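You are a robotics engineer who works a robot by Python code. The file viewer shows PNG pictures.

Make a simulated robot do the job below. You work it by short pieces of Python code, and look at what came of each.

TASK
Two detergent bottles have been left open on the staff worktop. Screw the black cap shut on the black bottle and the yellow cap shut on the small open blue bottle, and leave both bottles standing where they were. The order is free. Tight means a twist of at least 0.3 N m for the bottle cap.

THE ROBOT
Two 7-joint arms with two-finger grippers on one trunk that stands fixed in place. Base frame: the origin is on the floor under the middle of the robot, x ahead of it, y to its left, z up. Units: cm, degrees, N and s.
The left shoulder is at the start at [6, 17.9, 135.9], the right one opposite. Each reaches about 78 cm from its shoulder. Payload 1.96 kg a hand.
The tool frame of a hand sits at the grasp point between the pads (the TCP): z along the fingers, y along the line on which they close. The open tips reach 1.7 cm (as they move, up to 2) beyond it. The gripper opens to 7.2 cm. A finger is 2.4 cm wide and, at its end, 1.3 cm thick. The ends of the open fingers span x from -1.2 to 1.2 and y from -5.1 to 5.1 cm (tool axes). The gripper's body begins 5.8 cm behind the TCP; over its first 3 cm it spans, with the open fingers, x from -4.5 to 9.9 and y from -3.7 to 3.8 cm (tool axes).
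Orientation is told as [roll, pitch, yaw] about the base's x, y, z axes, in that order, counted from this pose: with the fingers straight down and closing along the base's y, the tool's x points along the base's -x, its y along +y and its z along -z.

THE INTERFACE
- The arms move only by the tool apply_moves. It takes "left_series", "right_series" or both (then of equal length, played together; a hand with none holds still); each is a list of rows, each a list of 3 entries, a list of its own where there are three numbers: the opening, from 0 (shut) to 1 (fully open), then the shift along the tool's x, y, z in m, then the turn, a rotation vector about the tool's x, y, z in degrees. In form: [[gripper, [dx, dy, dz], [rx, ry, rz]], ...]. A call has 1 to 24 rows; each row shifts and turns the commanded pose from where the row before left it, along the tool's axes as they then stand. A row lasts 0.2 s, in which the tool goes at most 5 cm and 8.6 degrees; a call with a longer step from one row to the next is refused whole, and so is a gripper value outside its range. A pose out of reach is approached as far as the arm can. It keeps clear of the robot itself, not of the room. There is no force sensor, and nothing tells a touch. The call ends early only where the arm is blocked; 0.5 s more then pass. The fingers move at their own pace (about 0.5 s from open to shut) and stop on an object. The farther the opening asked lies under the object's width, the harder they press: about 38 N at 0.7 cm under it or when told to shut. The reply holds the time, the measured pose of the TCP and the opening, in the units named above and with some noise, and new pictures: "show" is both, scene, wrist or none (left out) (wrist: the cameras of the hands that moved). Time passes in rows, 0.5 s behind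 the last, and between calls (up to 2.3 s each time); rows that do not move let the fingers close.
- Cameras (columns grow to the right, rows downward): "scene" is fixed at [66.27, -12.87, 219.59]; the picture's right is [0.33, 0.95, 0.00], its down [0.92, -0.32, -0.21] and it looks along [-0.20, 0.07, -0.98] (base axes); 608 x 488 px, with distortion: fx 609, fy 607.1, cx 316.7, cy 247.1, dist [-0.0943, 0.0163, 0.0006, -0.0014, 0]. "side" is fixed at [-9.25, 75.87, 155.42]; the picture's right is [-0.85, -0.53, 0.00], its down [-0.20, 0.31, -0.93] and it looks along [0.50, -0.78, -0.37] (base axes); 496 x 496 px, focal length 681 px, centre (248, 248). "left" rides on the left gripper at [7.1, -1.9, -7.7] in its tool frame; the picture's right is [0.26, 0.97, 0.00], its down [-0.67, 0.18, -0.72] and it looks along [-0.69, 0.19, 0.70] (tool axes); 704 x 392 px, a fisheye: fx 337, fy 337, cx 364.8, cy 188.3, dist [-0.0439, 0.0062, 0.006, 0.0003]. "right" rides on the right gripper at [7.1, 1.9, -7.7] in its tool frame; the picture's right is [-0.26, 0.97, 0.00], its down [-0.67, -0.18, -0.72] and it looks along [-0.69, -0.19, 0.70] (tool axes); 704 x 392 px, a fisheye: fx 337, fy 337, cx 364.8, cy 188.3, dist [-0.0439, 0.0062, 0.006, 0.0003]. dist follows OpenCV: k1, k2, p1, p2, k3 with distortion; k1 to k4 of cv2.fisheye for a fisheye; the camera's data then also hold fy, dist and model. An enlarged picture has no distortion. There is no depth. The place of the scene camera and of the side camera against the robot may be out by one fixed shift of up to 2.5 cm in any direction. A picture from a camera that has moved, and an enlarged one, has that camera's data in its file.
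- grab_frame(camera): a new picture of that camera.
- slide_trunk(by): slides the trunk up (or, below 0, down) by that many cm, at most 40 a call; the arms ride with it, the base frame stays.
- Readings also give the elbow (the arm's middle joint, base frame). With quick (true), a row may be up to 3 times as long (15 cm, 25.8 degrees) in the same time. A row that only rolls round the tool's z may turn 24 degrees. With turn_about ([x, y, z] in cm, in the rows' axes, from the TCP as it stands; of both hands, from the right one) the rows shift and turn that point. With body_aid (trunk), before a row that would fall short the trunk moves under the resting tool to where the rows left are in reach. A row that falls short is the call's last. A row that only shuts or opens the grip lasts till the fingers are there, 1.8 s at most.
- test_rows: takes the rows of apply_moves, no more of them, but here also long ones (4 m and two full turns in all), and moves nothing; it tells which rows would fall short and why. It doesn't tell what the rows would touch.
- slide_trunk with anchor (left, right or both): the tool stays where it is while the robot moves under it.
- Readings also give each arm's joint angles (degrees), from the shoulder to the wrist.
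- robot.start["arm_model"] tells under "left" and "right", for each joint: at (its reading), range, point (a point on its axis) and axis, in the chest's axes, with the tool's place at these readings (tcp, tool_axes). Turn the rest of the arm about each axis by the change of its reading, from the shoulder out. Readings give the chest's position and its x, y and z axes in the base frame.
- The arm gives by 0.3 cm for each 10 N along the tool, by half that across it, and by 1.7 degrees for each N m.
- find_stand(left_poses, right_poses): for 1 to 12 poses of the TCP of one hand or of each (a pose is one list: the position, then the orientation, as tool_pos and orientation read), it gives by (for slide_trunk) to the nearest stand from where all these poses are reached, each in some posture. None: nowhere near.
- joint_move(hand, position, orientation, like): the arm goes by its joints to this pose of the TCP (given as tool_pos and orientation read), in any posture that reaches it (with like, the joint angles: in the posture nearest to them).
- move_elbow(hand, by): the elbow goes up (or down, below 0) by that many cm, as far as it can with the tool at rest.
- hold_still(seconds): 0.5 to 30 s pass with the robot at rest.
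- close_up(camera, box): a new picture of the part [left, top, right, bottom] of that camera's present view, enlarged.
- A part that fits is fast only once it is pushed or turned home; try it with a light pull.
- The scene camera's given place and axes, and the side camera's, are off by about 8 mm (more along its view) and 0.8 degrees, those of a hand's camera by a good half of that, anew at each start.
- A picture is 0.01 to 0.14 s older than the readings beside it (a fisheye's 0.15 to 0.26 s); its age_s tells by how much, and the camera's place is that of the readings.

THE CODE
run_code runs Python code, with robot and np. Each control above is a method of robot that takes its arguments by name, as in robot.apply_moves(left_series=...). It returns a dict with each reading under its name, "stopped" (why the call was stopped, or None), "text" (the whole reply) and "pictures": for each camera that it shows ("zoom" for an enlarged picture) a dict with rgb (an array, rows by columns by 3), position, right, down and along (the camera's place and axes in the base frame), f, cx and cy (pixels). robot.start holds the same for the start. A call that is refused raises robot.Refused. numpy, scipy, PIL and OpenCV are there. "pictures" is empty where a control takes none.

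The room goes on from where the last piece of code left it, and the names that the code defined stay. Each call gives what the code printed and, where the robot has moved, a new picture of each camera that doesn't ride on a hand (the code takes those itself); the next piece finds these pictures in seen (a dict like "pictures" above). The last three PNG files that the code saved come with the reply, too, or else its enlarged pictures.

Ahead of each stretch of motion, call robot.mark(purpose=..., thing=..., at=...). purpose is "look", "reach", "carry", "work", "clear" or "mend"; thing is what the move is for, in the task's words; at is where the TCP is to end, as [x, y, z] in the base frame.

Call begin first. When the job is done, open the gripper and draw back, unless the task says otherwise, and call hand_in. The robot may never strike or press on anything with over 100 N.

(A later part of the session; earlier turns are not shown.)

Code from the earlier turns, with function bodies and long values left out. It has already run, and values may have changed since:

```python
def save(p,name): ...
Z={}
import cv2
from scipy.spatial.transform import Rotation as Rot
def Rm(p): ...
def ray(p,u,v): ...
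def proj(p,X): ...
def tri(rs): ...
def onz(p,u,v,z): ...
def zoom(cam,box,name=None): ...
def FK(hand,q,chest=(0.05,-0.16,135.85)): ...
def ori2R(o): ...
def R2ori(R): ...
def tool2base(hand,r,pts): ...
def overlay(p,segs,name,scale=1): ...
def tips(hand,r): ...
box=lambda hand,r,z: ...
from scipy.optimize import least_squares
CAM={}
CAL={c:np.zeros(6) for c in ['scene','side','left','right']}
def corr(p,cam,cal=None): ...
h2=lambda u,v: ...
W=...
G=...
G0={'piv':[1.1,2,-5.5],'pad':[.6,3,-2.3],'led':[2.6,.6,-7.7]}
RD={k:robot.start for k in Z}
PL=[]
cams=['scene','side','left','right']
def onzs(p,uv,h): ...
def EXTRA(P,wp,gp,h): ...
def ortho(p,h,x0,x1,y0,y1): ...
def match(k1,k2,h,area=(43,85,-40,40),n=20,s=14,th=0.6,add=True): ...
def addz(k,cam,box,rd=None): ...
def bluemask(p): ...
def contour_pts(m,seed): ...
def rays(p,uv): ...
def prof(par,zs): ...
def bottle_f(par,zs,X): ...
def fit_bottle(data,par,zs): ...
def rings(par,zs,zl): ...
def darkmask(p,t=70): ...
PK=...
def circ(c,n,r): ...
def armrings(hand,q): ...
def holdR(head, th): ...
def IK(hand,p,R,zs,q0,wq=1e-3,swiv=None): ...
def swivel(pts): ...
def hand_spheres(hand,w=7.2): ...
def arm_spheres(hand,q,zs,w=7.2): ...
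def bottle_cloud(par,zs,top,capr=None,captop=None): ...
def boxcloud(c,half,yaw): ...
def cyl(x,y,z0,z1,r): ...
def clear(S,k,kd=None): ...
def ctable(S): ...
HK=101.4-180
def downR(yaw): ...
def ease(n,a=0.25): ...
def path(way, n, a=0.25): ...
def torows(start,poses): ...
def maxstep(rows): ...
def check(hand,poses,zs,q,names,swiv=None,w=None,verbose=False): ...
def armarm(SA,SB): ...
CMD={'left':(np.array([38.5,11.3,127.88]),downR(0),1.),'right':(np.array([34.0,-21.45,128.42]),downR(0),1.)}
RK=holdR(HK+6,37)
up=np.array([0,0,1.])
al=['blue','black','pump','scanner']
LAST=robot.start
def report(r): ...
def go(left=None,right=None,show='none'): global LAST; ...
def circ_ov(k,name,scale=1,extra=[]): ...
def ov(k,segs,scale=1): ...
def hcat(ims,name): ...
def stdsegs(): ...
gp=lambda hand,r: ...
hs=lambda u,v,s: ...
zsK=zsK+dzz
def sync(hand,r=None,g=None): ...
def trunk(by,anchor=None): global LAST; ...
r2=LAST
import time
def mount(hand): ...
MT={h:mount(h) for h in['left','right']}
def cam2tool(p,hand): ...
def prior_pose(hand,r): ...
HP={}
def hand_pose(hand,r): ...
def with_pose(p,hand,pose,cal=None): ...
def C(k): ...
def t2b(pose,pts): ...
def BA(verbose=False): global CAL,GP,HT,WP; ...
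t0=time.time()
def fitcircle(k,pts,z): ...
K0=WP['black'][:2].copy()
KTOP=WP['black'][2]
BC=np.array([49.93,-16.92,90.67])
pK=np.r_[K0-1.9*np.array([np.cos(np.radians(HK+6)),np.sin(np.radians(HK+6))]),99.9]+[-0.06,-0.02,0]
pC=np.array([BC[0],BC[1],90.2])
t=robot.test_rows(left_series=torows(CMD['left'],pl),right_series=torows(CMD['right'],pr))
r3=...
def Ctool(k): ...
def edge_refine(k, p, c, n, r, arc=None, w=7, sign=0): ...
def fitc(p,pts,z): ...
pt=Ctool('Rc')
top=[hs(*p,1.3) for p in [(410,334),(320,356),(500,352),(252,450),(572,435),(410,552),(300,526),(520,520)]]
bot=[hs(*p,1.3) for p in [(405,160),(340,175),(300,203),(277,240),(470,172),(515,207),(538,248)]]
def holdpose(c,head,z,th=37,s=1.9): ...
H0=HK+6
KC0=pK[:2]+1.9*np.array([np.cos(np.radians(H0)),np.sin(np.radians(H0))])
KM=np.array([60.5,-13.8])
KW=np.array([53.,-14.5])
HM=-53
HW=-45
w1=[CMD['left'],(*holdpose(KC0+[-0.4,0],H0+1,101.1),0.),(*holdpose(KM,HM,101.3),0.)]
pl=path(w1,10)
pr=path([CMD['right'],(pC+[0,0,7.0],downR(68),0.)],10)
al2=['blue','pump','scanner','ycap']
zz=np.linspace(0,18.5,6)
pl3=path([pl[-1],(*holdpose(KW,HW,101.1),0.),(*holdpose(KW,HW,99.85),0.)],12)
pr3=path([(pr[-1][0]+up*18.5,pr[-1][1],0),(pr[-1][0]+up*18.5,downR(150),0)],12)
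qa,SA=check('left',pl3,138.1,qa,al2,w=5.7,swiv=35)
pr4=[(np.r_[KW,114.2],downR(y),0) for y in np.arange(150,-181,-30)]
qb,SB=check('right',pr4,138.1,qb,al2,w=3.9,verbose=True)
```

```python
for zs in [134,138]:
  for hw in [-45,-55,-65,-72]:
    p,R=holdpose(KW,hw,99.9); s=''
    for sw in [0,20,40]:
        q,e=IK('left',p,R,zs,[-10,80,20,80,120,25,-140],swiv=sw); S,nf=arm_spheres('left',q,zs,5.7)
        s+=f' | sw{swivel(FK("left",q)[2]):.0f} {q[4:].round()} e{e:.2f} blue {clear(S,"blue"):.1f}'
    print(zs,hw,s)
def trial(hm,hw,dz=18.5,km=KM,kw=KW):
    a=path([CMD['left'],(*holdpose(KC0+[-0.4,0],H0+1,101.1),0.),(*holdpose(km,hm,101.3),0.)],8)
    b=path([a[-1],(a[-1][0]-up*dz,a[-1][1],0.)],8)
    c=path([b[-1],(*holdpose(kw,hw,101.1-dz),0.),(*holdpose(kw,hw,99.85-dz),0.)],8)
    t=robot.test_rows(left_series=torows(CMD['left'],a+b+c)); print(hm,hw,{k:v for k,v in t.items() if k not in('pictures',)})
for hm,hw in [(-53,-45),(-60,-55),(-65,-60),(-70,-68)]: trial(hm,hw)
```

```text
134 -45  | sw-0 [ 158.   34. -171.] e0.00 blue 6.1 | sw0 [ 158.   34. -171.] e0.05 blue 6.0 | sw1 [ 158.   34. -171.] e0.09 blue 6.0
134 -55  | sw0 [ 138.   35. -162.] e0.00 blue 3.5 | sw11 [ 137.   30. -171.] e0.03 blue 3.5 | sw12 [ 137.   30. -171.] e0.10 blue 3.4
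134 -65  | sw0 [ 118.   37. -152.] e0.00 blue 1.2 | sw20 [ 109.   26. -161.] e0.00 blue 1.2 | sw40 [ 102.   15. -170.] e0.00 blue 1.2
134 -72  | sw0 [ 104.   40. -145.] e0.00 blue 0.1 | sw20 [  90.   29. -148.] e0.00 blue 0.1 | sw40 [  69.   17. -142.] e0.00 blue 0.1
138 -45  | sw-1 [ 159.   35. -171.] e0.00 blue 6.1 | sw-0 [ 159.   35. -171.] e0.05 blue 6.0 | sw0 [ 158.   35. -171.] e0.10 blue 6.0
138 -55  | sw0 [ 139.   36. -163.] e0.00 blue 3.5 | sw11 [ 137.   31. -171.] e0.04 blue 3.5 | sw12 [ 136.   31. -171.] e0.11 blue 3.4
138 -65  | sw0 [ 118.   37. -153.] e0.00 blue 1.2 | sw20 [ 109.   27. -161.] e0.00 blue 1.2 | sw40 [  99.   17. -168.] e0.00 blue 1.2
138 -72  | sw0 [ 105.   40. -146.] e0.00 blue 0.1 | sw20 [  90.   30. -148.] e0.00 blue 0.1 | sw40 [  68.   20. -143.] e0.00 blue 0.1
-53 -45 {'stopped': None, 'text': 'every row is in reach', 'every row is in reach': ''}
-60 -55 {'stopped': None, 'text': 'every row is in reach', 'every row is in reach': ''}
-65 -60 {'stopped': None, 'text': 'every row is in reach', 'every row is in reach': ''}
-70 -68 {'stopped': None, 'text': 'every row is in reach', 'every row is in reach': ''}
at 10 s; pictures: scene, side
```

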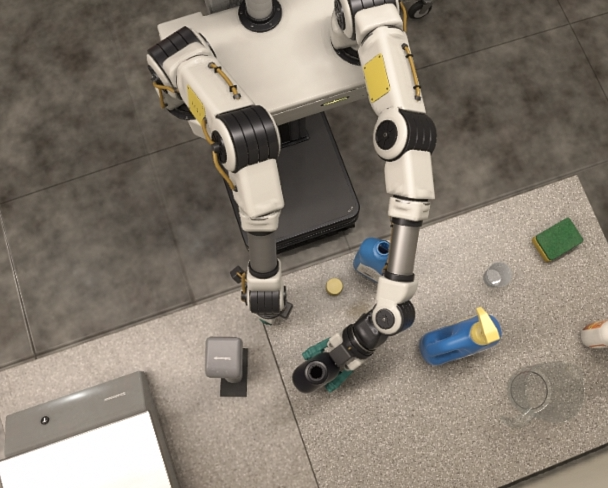

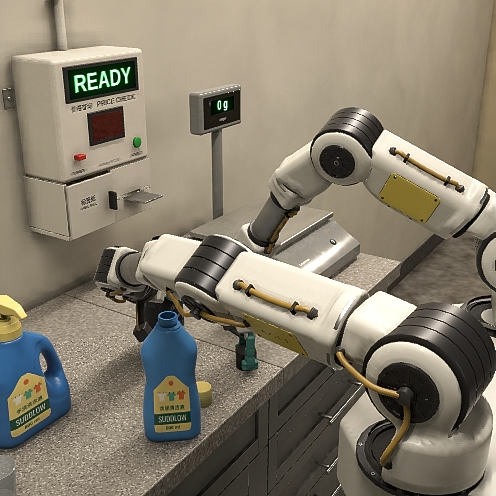

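```python
KM=np.array([61.5,-15.]); KW=np.array([53.,-15.3]); HM=-60; HW=-54
pl=path([CMD['left'],(*holdpose(KC0+[-0.3,-0.1],H0+0.5,101.1),0.),(*holdpose(KM,HM,101.3),0.)],9)
pr=path([CMD['right'],(pC+[0,0,7.8],downR(68),0.)],9)
qa,SA=check('left',pl,119.6,LAST['left_joint angles'],al2,w=5.7,swiv=35); qb,SB=check('right',pr,119.6,LAST['right_joint angles'],al2,w=3.9); print(armarm(SA,SB),maxstep(torows(CMD['left'],pl)))
robot.mark(purpose='carry',thing='black bottle, drawn nearer so the cap hand can reach its neck; black cap lifted',at=pl[-1][0].round(1).tolist())
r4=go(pl,pr)
addz('Lc','left',[120,0,620,392],r4); addz('Rd','right',[230,40,530,340],r4); addz('s16','scene',[250,260,420,400],r4)
def bottle_in_hand(pose_now,pose0,segs): return [((s-pose0[0])@pose0[1])@pose_now[1].T+pose_now[0] for s in segs]
poseK0=hand_pose('left',r3); PK[:2]=K0
ksegs=rings(PK,zsK+0.1,[88.2,92,96,100,103.5])+[circ(np.r_[K0,KTOP],up,1.45)]
sg=bottle_in_hand(hand_pose('left',r4),poseK0,ksegs)
hcat([ov('Lc',sg),ov('Rd',sg)],'o1.png'); ov('s16',sg[-2:]+[sg[0]],1.5).save('o3.png')
```

```text
left err 0.0 {'blue': 3.0, 'pump': 6.4, 'scanner': 7.3, 'ycap': 7.9, 'table': 9.6} q [  3.  66.  39.  73.  31.  13. -84.] swiv 35
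right err 0.0 {'blue': 15.5, 'pump': 25.9, 'scanner': 4.0, 'ycap': 9.2, 'table': 1.4} q [-17.  43. -20.  96.  20.  44. -80.] swiv 14
2.9 (np.float64(1.0), np.float64(1.98))
left [ 60.61 -13.3  101.17] [0.2, -52.9, -60.0] w 5.66 dp [ 0.06  0.05 -0.13] dr [ 0.15 -0.05  0.16] q [3.8, 65.7, 40.4, 74.6, 26.1, 12.2, -80.4] elb [31.69, 17.43, 127.85]
right [ 49.88 -17.12  97.82] [0.3, 0.1, 67.8] w 3.84 dp [-0.05 -0.2  -0.18] dr [ 0.02  0.32 -0.2 ] q [-17.8, 42.7, -21.0, 97.4, 20.6, 44.0, -80.9] elb [25.76, -12.4, 137.13]
t 12.1 chest [0.37, -0.08, 119.47] stopped None
at 12 s; pictures: scene, side, o1.png, o3.png
```

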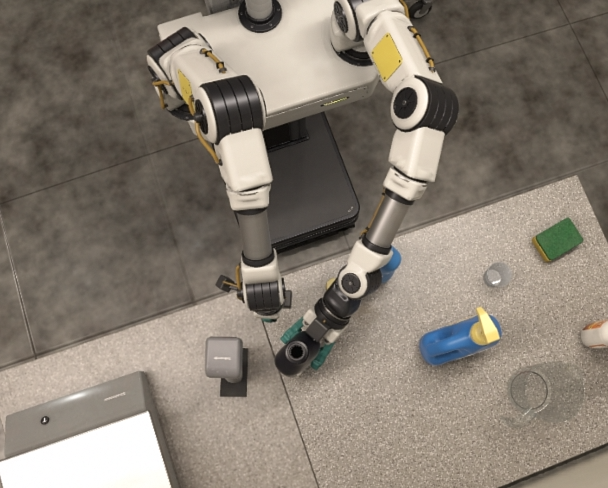

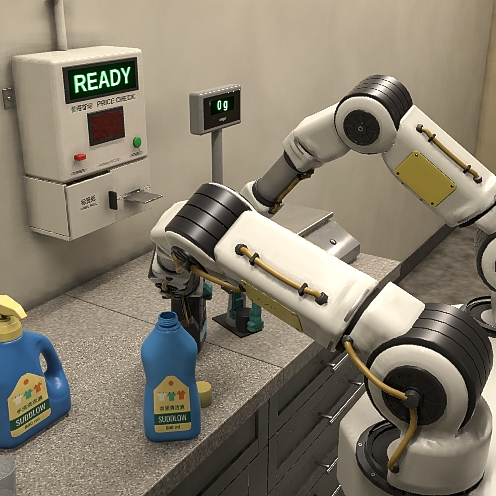

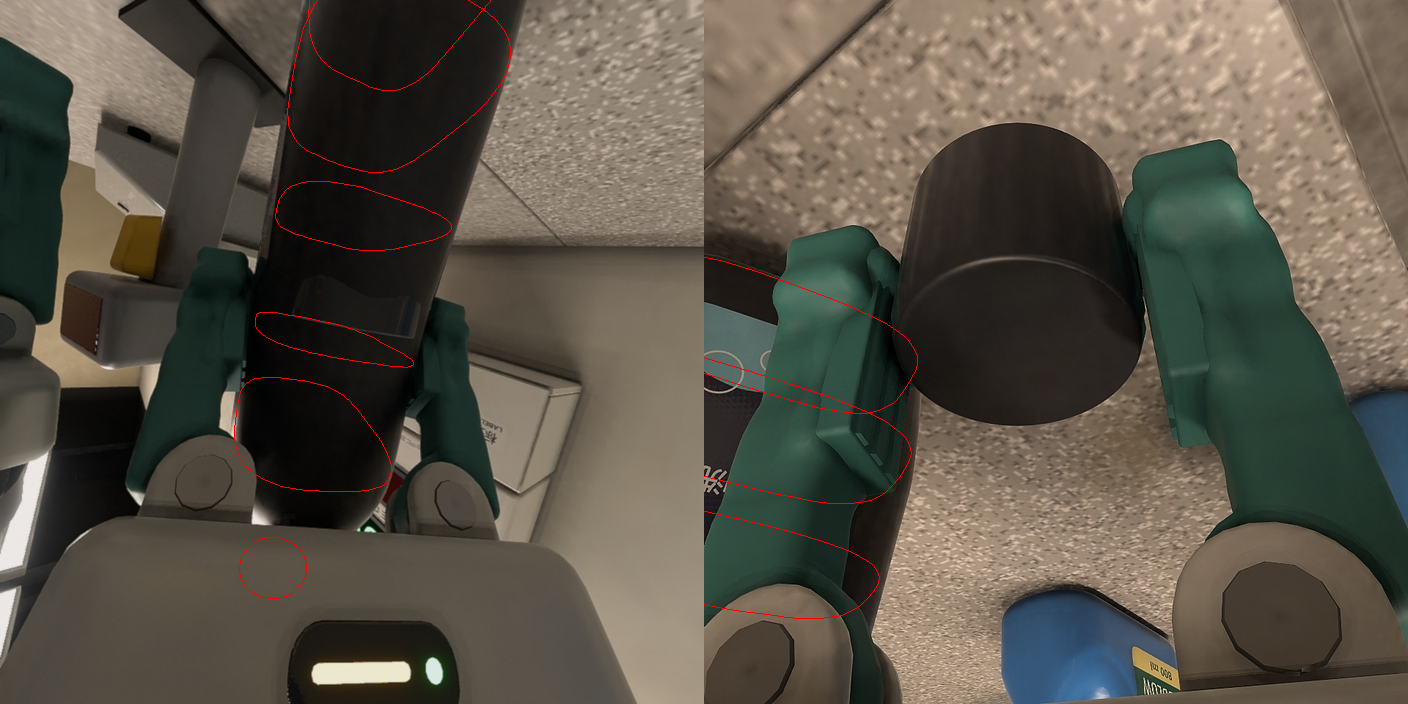

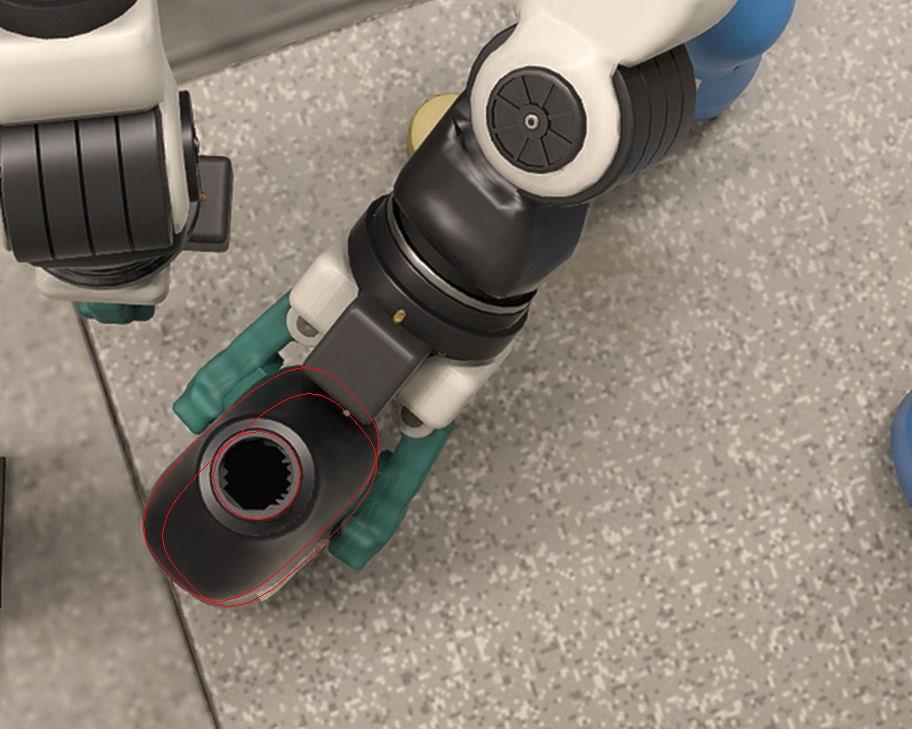

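```python
b=path([CMD['left'],(CMD['left'][0]-up*18.5,CMD['left'][1],0.)],14)
c=path([b[-1],(*holdpose(KW,HW,101.1-18.5),0.),(*holdpose(KW,HW,99.85-18.5),0.)],10)
t=robot.test_rows(left_series=torows(CMD['left'],b+c)); print(t['text'])
if 'every row is in reach' in t['text']:
    robot.mark(purpose='carry',thing='black cap, up to the height of the black bottle neck',at=(CMD['right'][0]+up*18.5).round(1).tolist())
    r5=trunk(18.5,'left'); print(r5['text'])
    addz('s17','scene',[250,260,420,400],r5); addz('Ld','left',[120,0,620,392],r5); addz('Re','right',[130,0,630,392],r5)
    sg=bottle_in_hand(hand_pose('left',r5),poseK0,ksegs)
    hcat([ov('Ld',sg),ov('Re',sg)],'o1.png'); ov('s17',sg[-2:]+[sg[0]]+stdsegs(),1.5).save('o3.png')
```

```text
every row is in reach
left [ 60.69 -13.32 101.12] [0.2, -52.9, -60.3] w 5.59 dp [ 0.14  0.03 -0.18] dr [ 0.15 -0.05 -0.14] q [-0.5, 100.3, 47.4, 47.4, 21.7, 12.9, -98.1] elb [32.03, 15.19, 130.79]
right [ 50.06 -17.12 116.28] [0.4, 0.1, 67.8] w 3.84 dp [ 0.13 -0.2  -0.06] dr [ 0.06  0.41 -0.2 ] q [-17.8, 42.6, -21.1, 97.3, 20.5, 44.2, -80.9] elb [26.01, -12.54, 155.49]
t 15.5 chest [0.34, -0.08, 137.81] stopped None
time: 15.5
left_tool_pos: [60.69, -13.32, 101.12]
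left_orientation: [0.2, -52.9, -60.3]
left_grip_width: 5.59
left_joint angles: [-0.5, 100.3, 47.4, 47.4, 21.7, 12.9, -98.1]
left_elbow: [32.03, 15.19, 130.79]
right_tool_pos: [50.06, -17.12, 116.28]
right_orientation: [0.4, 0.1, 67.8]
right_grip_width: 3.84
right_joint angles: [-17.8, 42.6, -21.1, 97.3, 20.5, 44.2, -80.9]
right_elbow: [26.01, -12.54, 155.49]
trunk travel left (down, up): [-92.4, 6.6]
chest position: [0.34, -0.08, 137.81]
chest axes: [[1.0, 0.0, -0.0034], [0.0, 1.0, 0.0005], [0.0034, -0.0005, 1.0]]
at 16 s; pictures: scene, side, o1.png, o3.png
```

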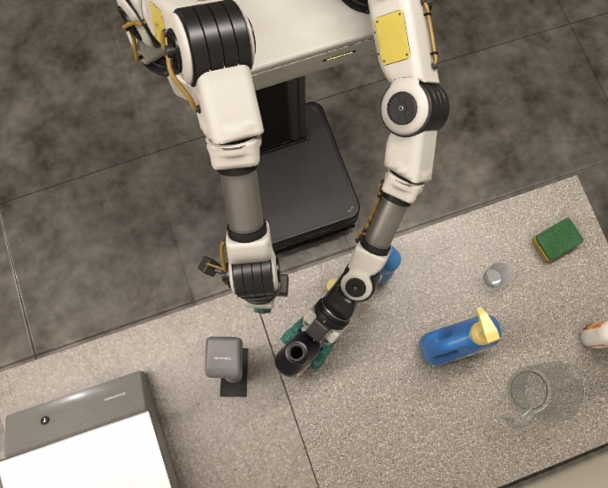

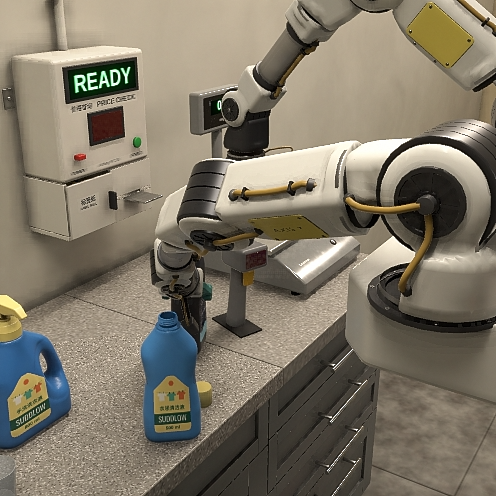

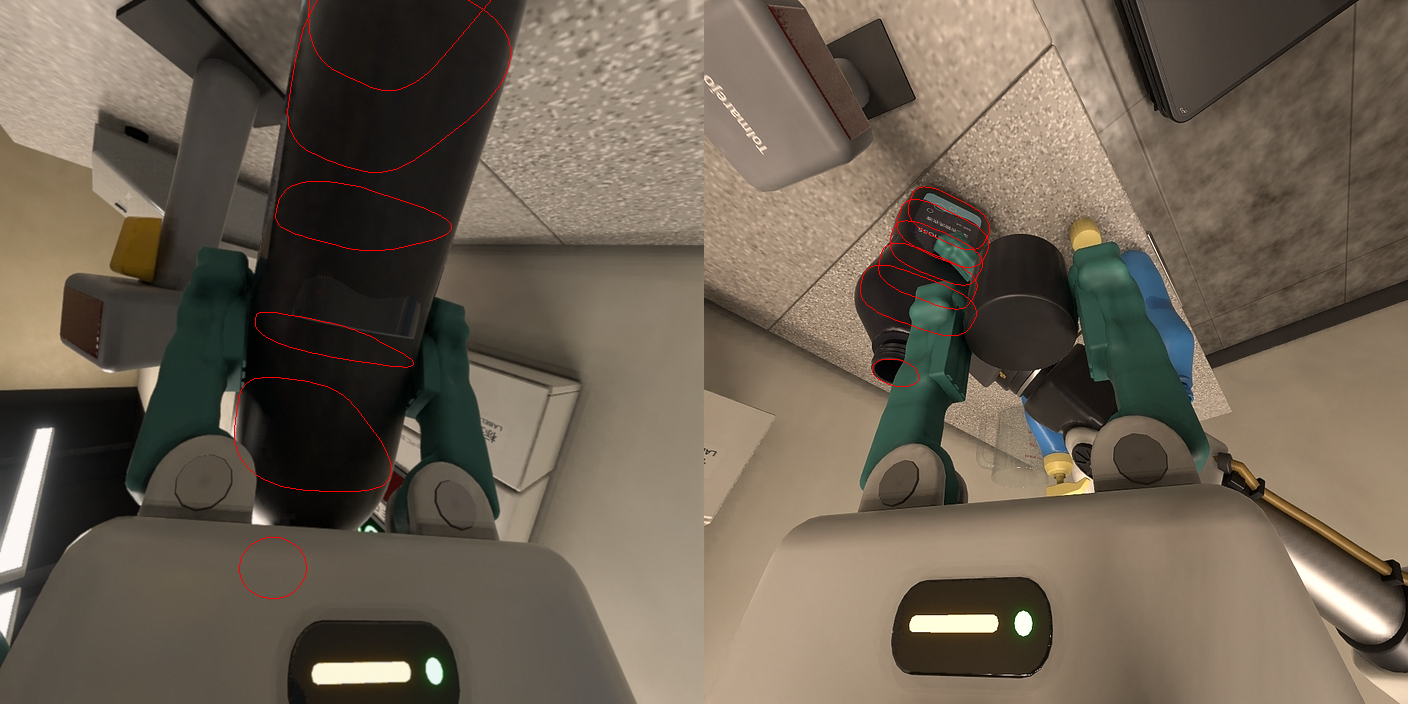

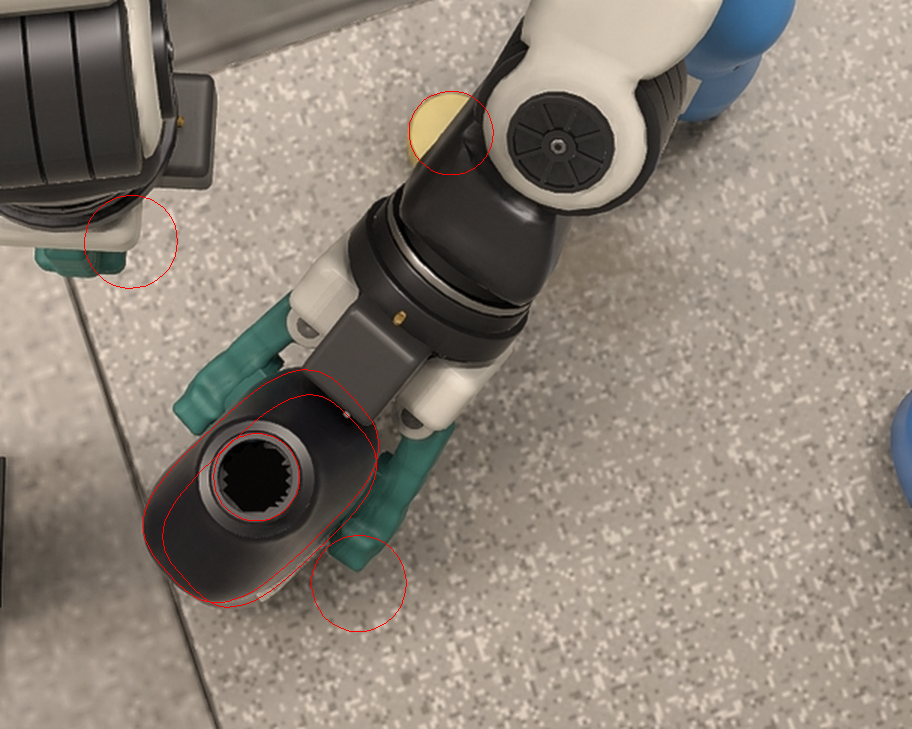

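```python
pl=path([CMD['left'],(*holdpose(KW+[0.3,0],HW,101.0),0.),(*holdpose(KW,HW,99.85),0.)],14)
pr=path([CMD['right'],(CMD['right'][0],downR(160),0.)],14,a=0.15)
qa,SA=check('left',pl,137.9,LAST['left_joint angles'],al2,w=5.7); qb,SB=check('right',pr,137.9,LAST['right_joint angles'],al2,w=3.9); print(armarm(SA,SB),maxstep(torows(CMD['right'],pr)))
t=robot.test_rows(left_series=torows(CMD['left'],pl),right_series=torows(CMD['right'],pr)); print(t['text'])
if 'every row is in reach' in t['text']:
    robot.mark(purpose='carry',thing='black bottle, stood under the black cap for capping',at=pl[-1][0].round(1).tolist())
    r6=go(pl,pr); print([l for l in r6['text'].split('\n') if 'allow' in l])
    addz('s18','scene',[250,260,340,350],r6); addz('Le','left',[120,0,620,392],r6); addz('Rg','right',[180,0,530,300],r6); addz('d12','side',[170,240,280,350],r6)
    sg=bottle_in_hand(hand_pose('left',r6),poseK0,ksegs)
    ov('Rg',sg[-2:]+[sg[0]],1.4).save('o1.png'); hcat([ov('s18',sg[-2:],1.5),ov('d12',sg[-2:],1.5)],'o3.png'); print(sg[-1][:-1].mean(0))
```

```text
left err 0.0 {'blue': 2.8, 'pump': 13.9, 'scanner': 6.5, 'ycap': 7.8, 'table': 9.1} q [  16.  107.   60.   78.   12.  -14. -105.] swiv 79
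right err 0.0 {'blue': 19.6, 'pump': 29.1, 'scanner': 10.0, 'ycap': 26.1, 'table': 27.1} q [  -2.   41.   -1.   96.    1.   42. -159.] swiv 0
5.9 (np.float64(0.0), np.float64(7.36))
every row is in reach
left [ 52.01 -13.69  99.78] [-0.3, -53.3, -53.9] w 5.59 dp [ 0.13  0.07 -0.07] dr [-0.35 -0.03 -0.14] q [16.5, 107.0, 60.0, 79.1, 10.7, -14.9, -104.4] elb [31.13, 22.12, 128.63]
right [ 49.93 -17.02 116.08] [-0.2, -0.2, 160.0] w 3.84 dp [ 0.   -0.1  -0.26] dr [ 0.26  0.12 -0.  ] q [-0.6, 40.6, 0.4, 97.4, 0.1, 42.1, -159.2] elb [26.01, -17.48, 156.1]
t 18.8 chest [0.38, -0.03, 137.89] stopped None
["left joints allow a turn about the tool's z of: [230.0, -40.0]", "right joints allow a turn about the tool's z of: [360.0, -40.0]"]
[ 52.91841765 -15.19880509 110.59617861]
at 19 s; pictures: scene, side, o1.png, o3.png
```

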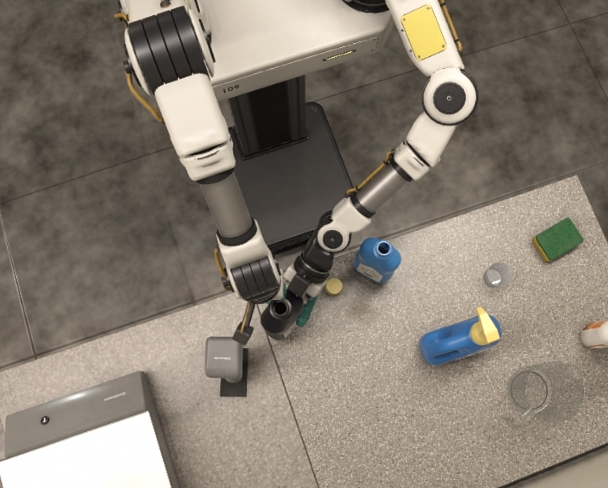

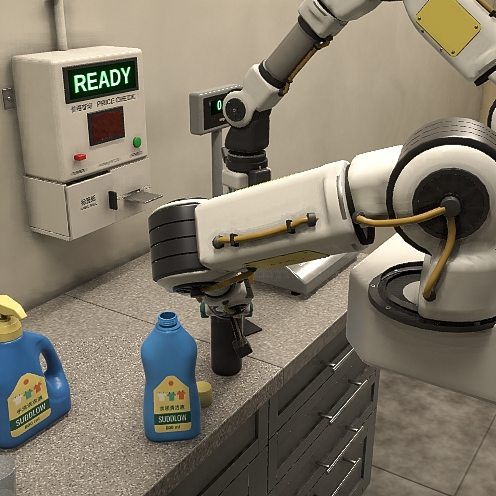

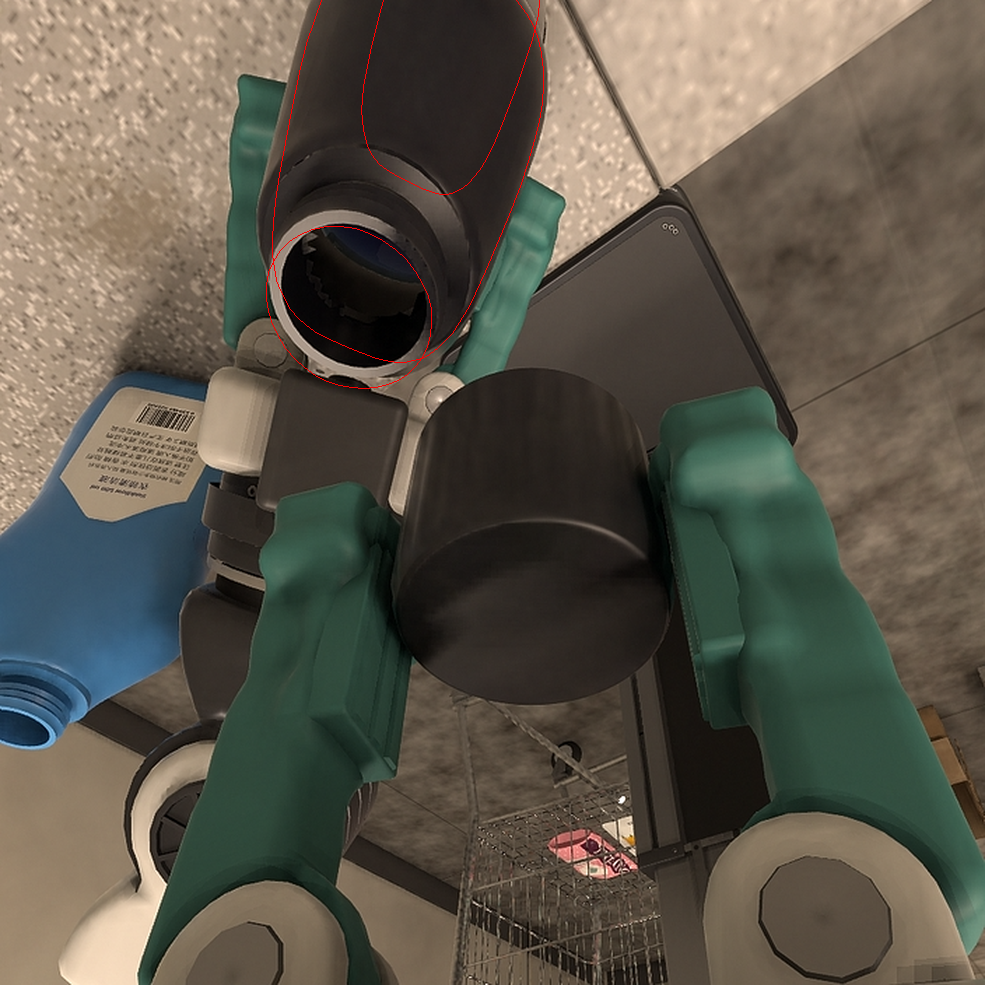

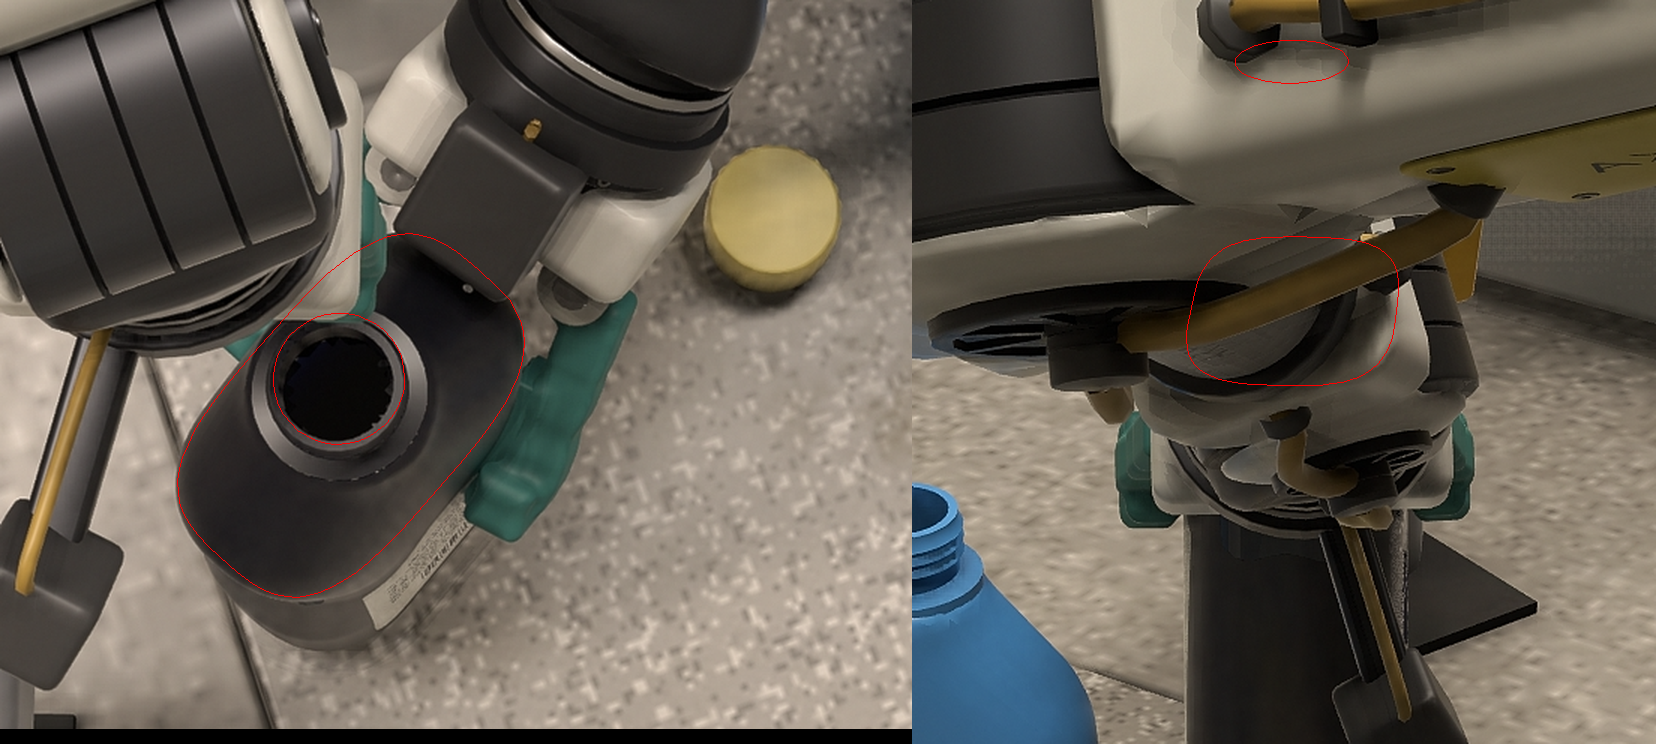

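```python
addz('Rh','right',[245,10,370,125],r6); addz('s19','scene',[262,288,302,328],r6)
hcat([ov('Rh',[],1.2),ov('s19',[],1.5)],'o1.png')
```

```text
at 19 s; pictures: o1.png
```

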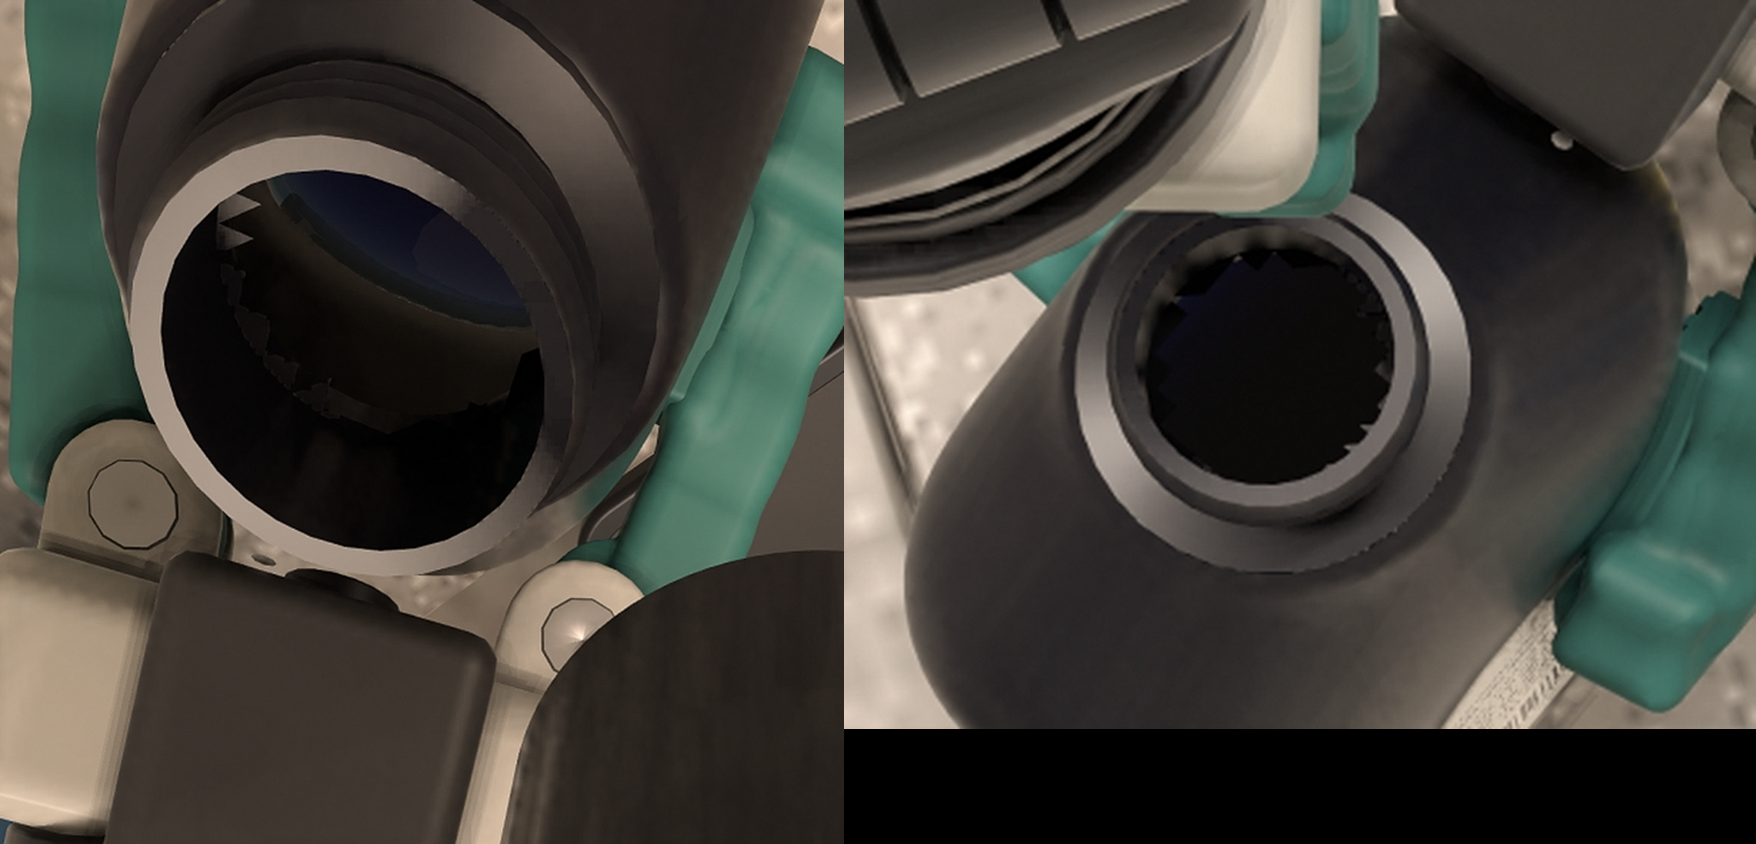

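```python
inn=[hs(*p,1.2) for p in [(325,170),(247,186),(180,256),(162,340),(190,432),(252,500),(380,549),(453,539),(520,476),(543,400),(533,310),(470,222),(402,182)]]
out=[hs(*p,1.2) for p in [(325,135),(236,153),(165,215),(130,320),(160,440),(232,522),(310,562),(385,575),(470,558),(450,176)]]
sin_=[hs(p[0]-844,p[1],1.5) for p in [(1265,225),(1135,355),(1265,485),(1394,355),(1357,446),(1173,446),(1357,263),(1173,263)]]
sout=[hs(p[0]-844,p[1],1.5) for p in [(1113,355),(1265,506),(1416,355),(1372,462),(1158,462),(1372,248)]]
print('scene',fitc(C('s19'),sin_,110.5),fitc(C('s19'),sout,110.5))
print('hand pose',hand_pose('right',r6)[0],R2ori(hand_pose('right',r6)[1]))
for z in [110.3,110.5,110.7]: print(z,fitc(C('Rh'),inn,z),fitc(C('Rh'),out,z))
pt=Ctool('Rh')
for z in [5.4,5.6,5.8]: print('tool',z,fitc(pt,inn,z),fitc(pt,out,z))
pt=Ctool('Rg')
top=[hs(*p,1.4) for p in [(535,519),(465,535),(605,535),(398,605),(672,598),(535,704),(440,677),(630,675)]]
bot=[hs(*p,1.4) for p in [(530,368),(470,382),(437,412),(590,380),(632,418)]]
print(fitc(pt,top,-0.65),fitc(pt,bot,2.7))
```

```text
scene (array([ 53.   , -15.307]), np.float64(1.276), np.float64(0.011)) (array([ 53.005, -15.306]), np.float64(1.485), np.float64(0.008))
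hand pose [ 49.94352709 -17.01610546 116.20647993] [ -0.27586072  -0.30551448 159.90848752]
110.3 (array([ 52.979, -15.327]), np.float64(1.291), np.float64(0.025)) (array([ 52.978, -15.298]), np.float64(1.487), np.float64(0.027))
110.5 (array([ 53.02 , -15.414]), np.float64(1.271), np.float64(0.025)) (array([ 53.02 , -15.385]), np.float64(1.465), np.float64(0.027))
110.7 (array([ 53.062, -15.501]), np.float64(1.251), np.float64(0.025)) (array([ 53.062, -15.473]), np.float64(1.442), np.float64(0.026))
tool 5.4 (array([ 2.474, -2.433]), np.float64(1.239), np.float64(0.023)) (array([ 2.465, -2.46 ]), np.float64(1.427), np.float64(0.024))
tool 5.6 (array([ 2.406, -2.499]), np.float64(1.258), np.float64(0.023)) (array([ 2.397, -2.526]), np.float64(1.449), np.float64(0.025))
tool 5.8 (array([ 2.338, -2.565]), np.float64(1.278), np.float64(0.023)) (array([ 2.329, -2.592]), np.float64(1.472), np.float64(0.025))
(array([-0.015,  0.06 ]), np.float64(1.756), np.float64(0.059)) (array([0.057, 0.062]), np.float64(1.834), np.float64(0.014))
at 19 s; pictures: none, as the robot has not moved
```

```python
NK=np.array([53.0,-15.31,110.37]); hp=hand_pose('right',r6)[0]
d=np.r_[NK[:2]-hp[:2],-2.15]
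p0=CMD['right'][0]; R160=downR(160)
pr=path([CMD['right'],(p0+d*[0.85,0.85,0.45],R160,0.),(p0+d,R160,0.)],5)
robot.mark(purpose='carry',thing='black cap onto the black bottle',at=[53.0,-15.3,111.8])
r7=go(None,pr)
addz('Ri','right',[270,20,450,200],r7); addz('s20','scene',[262,288,302,328],r7); addz('R9','right',[0,60,260,330],r7)
segs=[circ(NK,up,1.485),circ(NK-up*0.35,up,1.6),circ(NK-up*0.7,up,1.6),circ(NK-up*1.05,up,1.6),circ(NK-up*1.7,up,2.05)]
hcat([ov('Ri',segs,1.3),ov('s20',segs[:1]+segs[-1:],1.3)],'o1.png')
hcat([ov('Rh',segs,1.2),ov('R4',[s-NK+np.r_[K0,KTOP] for s in segs],1.2)],'o2.png')
print(hand_pose('right',r7)[0])
```

```text
left [ 51.99 -13.68  99.78] [-0.3, -53.3, -53.9] w 5.59 dp [ 0.11  0.08 -0.07] dr [-0.35 -0.03 -0.14] q [16.6, 107.0, 60.0, 79.2, 10.6, -14.9, -104.4] elb [31.13, 22.12, 128.63]
right [ 52.97 -15.38 114.04] [-0.2, -0.2, 159.8] w 3.84 dp [-0.02 -0.17 -0.15] dr [ 0.26  0.12 -0.2 ] q [-2.5, 48.5, 0.7, 87.6, -0.5, 43.7, -156.6] elb [28.6, -16.79, 153.29]
t 20.3 chest [0.4, -0.03, 137.88] stopped None
[ 53.00688956 -15.34947798 114.05665008]
at 20 s; pictures: scene, side, o1.png, o2.png
```

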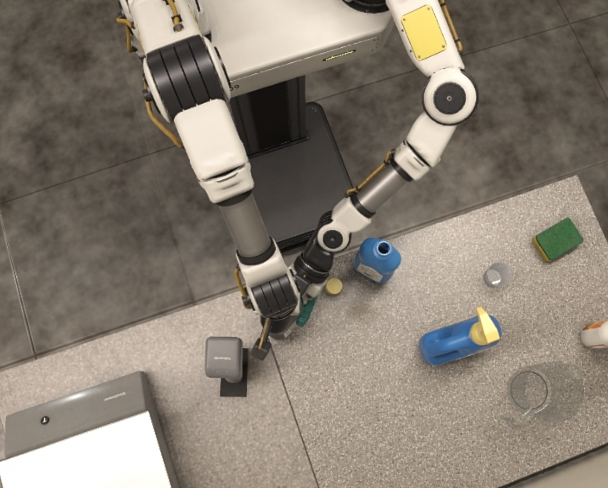

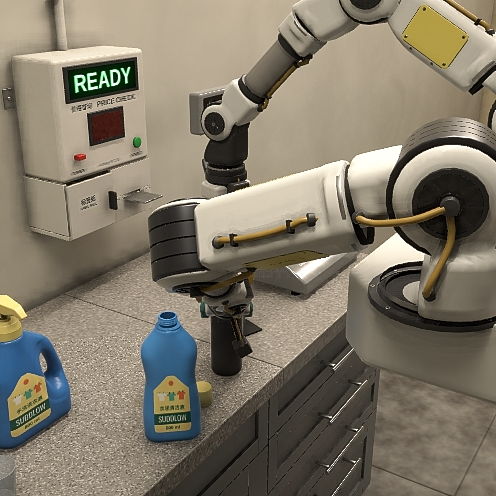

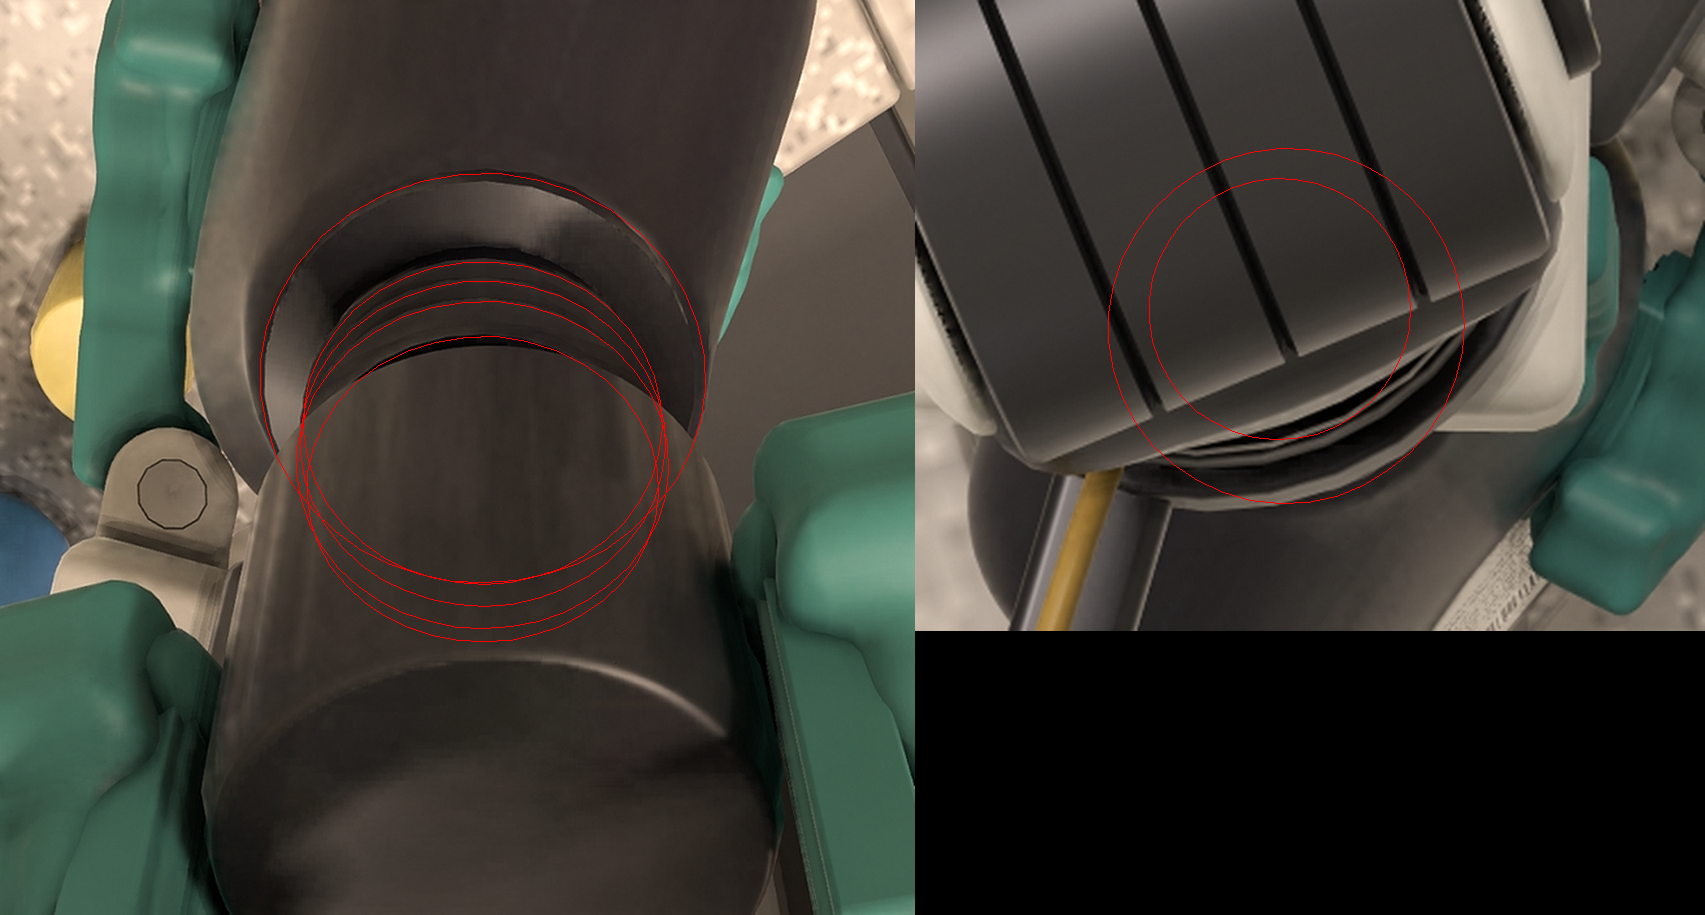

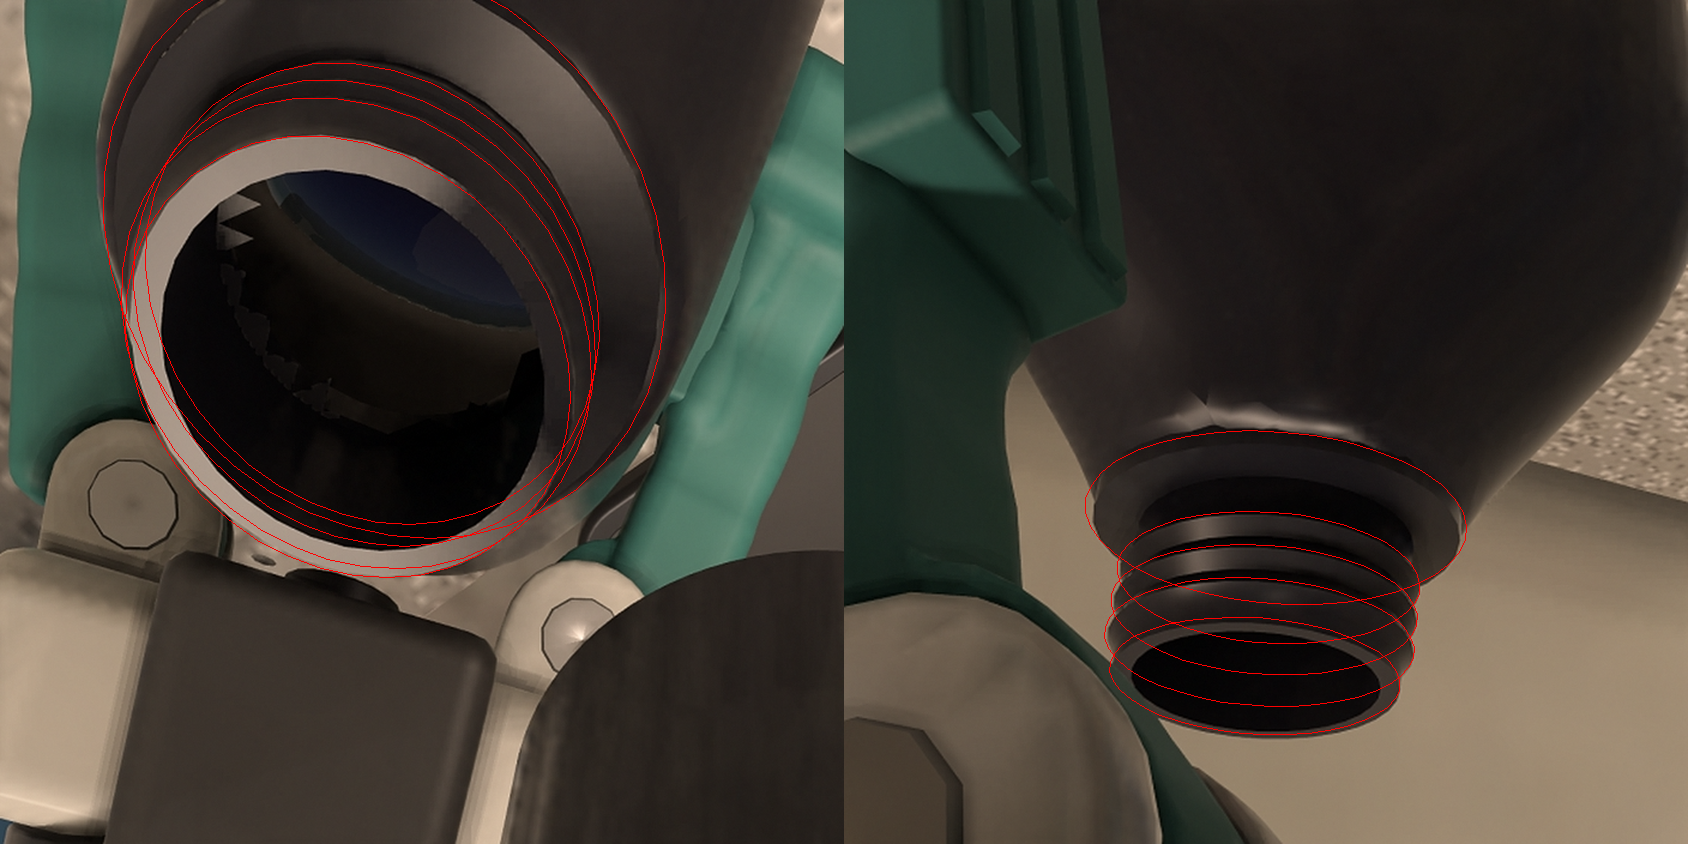

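```python
p0=CMD['right'][0]
pr=path([CMD['right'],(p0+[0,0.07,-0.6],R160,0.),(p0+[0,0.07,-1.95],R160,0.)],6)
r8=go(None,pr)
addz('Rj','right',[270,20,450,200],r8)
capsegs=lambda pose,zb=2.7,zt=-0.65,r=1.89:[t2b(pose,circ([0,0.03,zb],up,r)),t2b(pose,circ([0,0.03,zt],up,r-0.08))]
hcat([ov('Rj',segs[-2:]+capsegs(hand_pose('right',r8)),1.3)],'o1.png')
print(hand_pose('right',r8)[0], CMD['right'][0])
```

```text
left [ 51.99 -13.69  99.79] [0.0, -53.2, -54.0] w 5.59 dp [ 0.11  0.07 -0.06] dr [-0.16 -0.12  0.  ] q [16.6, 107.1, 60.0, 79.1, 10.5, -15.0, -104.5] elb [31.13, 22.12, 128.63]
right [ 53.08 -15.36 112.27] [-0.1, -0.1, 159.8] w 3.84 dp [ 0.09 -0.22  0.03] dr [ 0.13  0.06 -0.2 ] q [-2.5, 51.2, 0.8, 86.7, -0.8, 42.0, -156.3] elb [29.12, -16.58, 151.99]
t 22.0 chest [0.38, -0.03, 137.89] stopped None
[ 53.02877105 -15.35497764 112.27597691] [ 52.98647291 -15.14389454 112.24      ]
at 22 s; pictures: scene, side, o1.png
```

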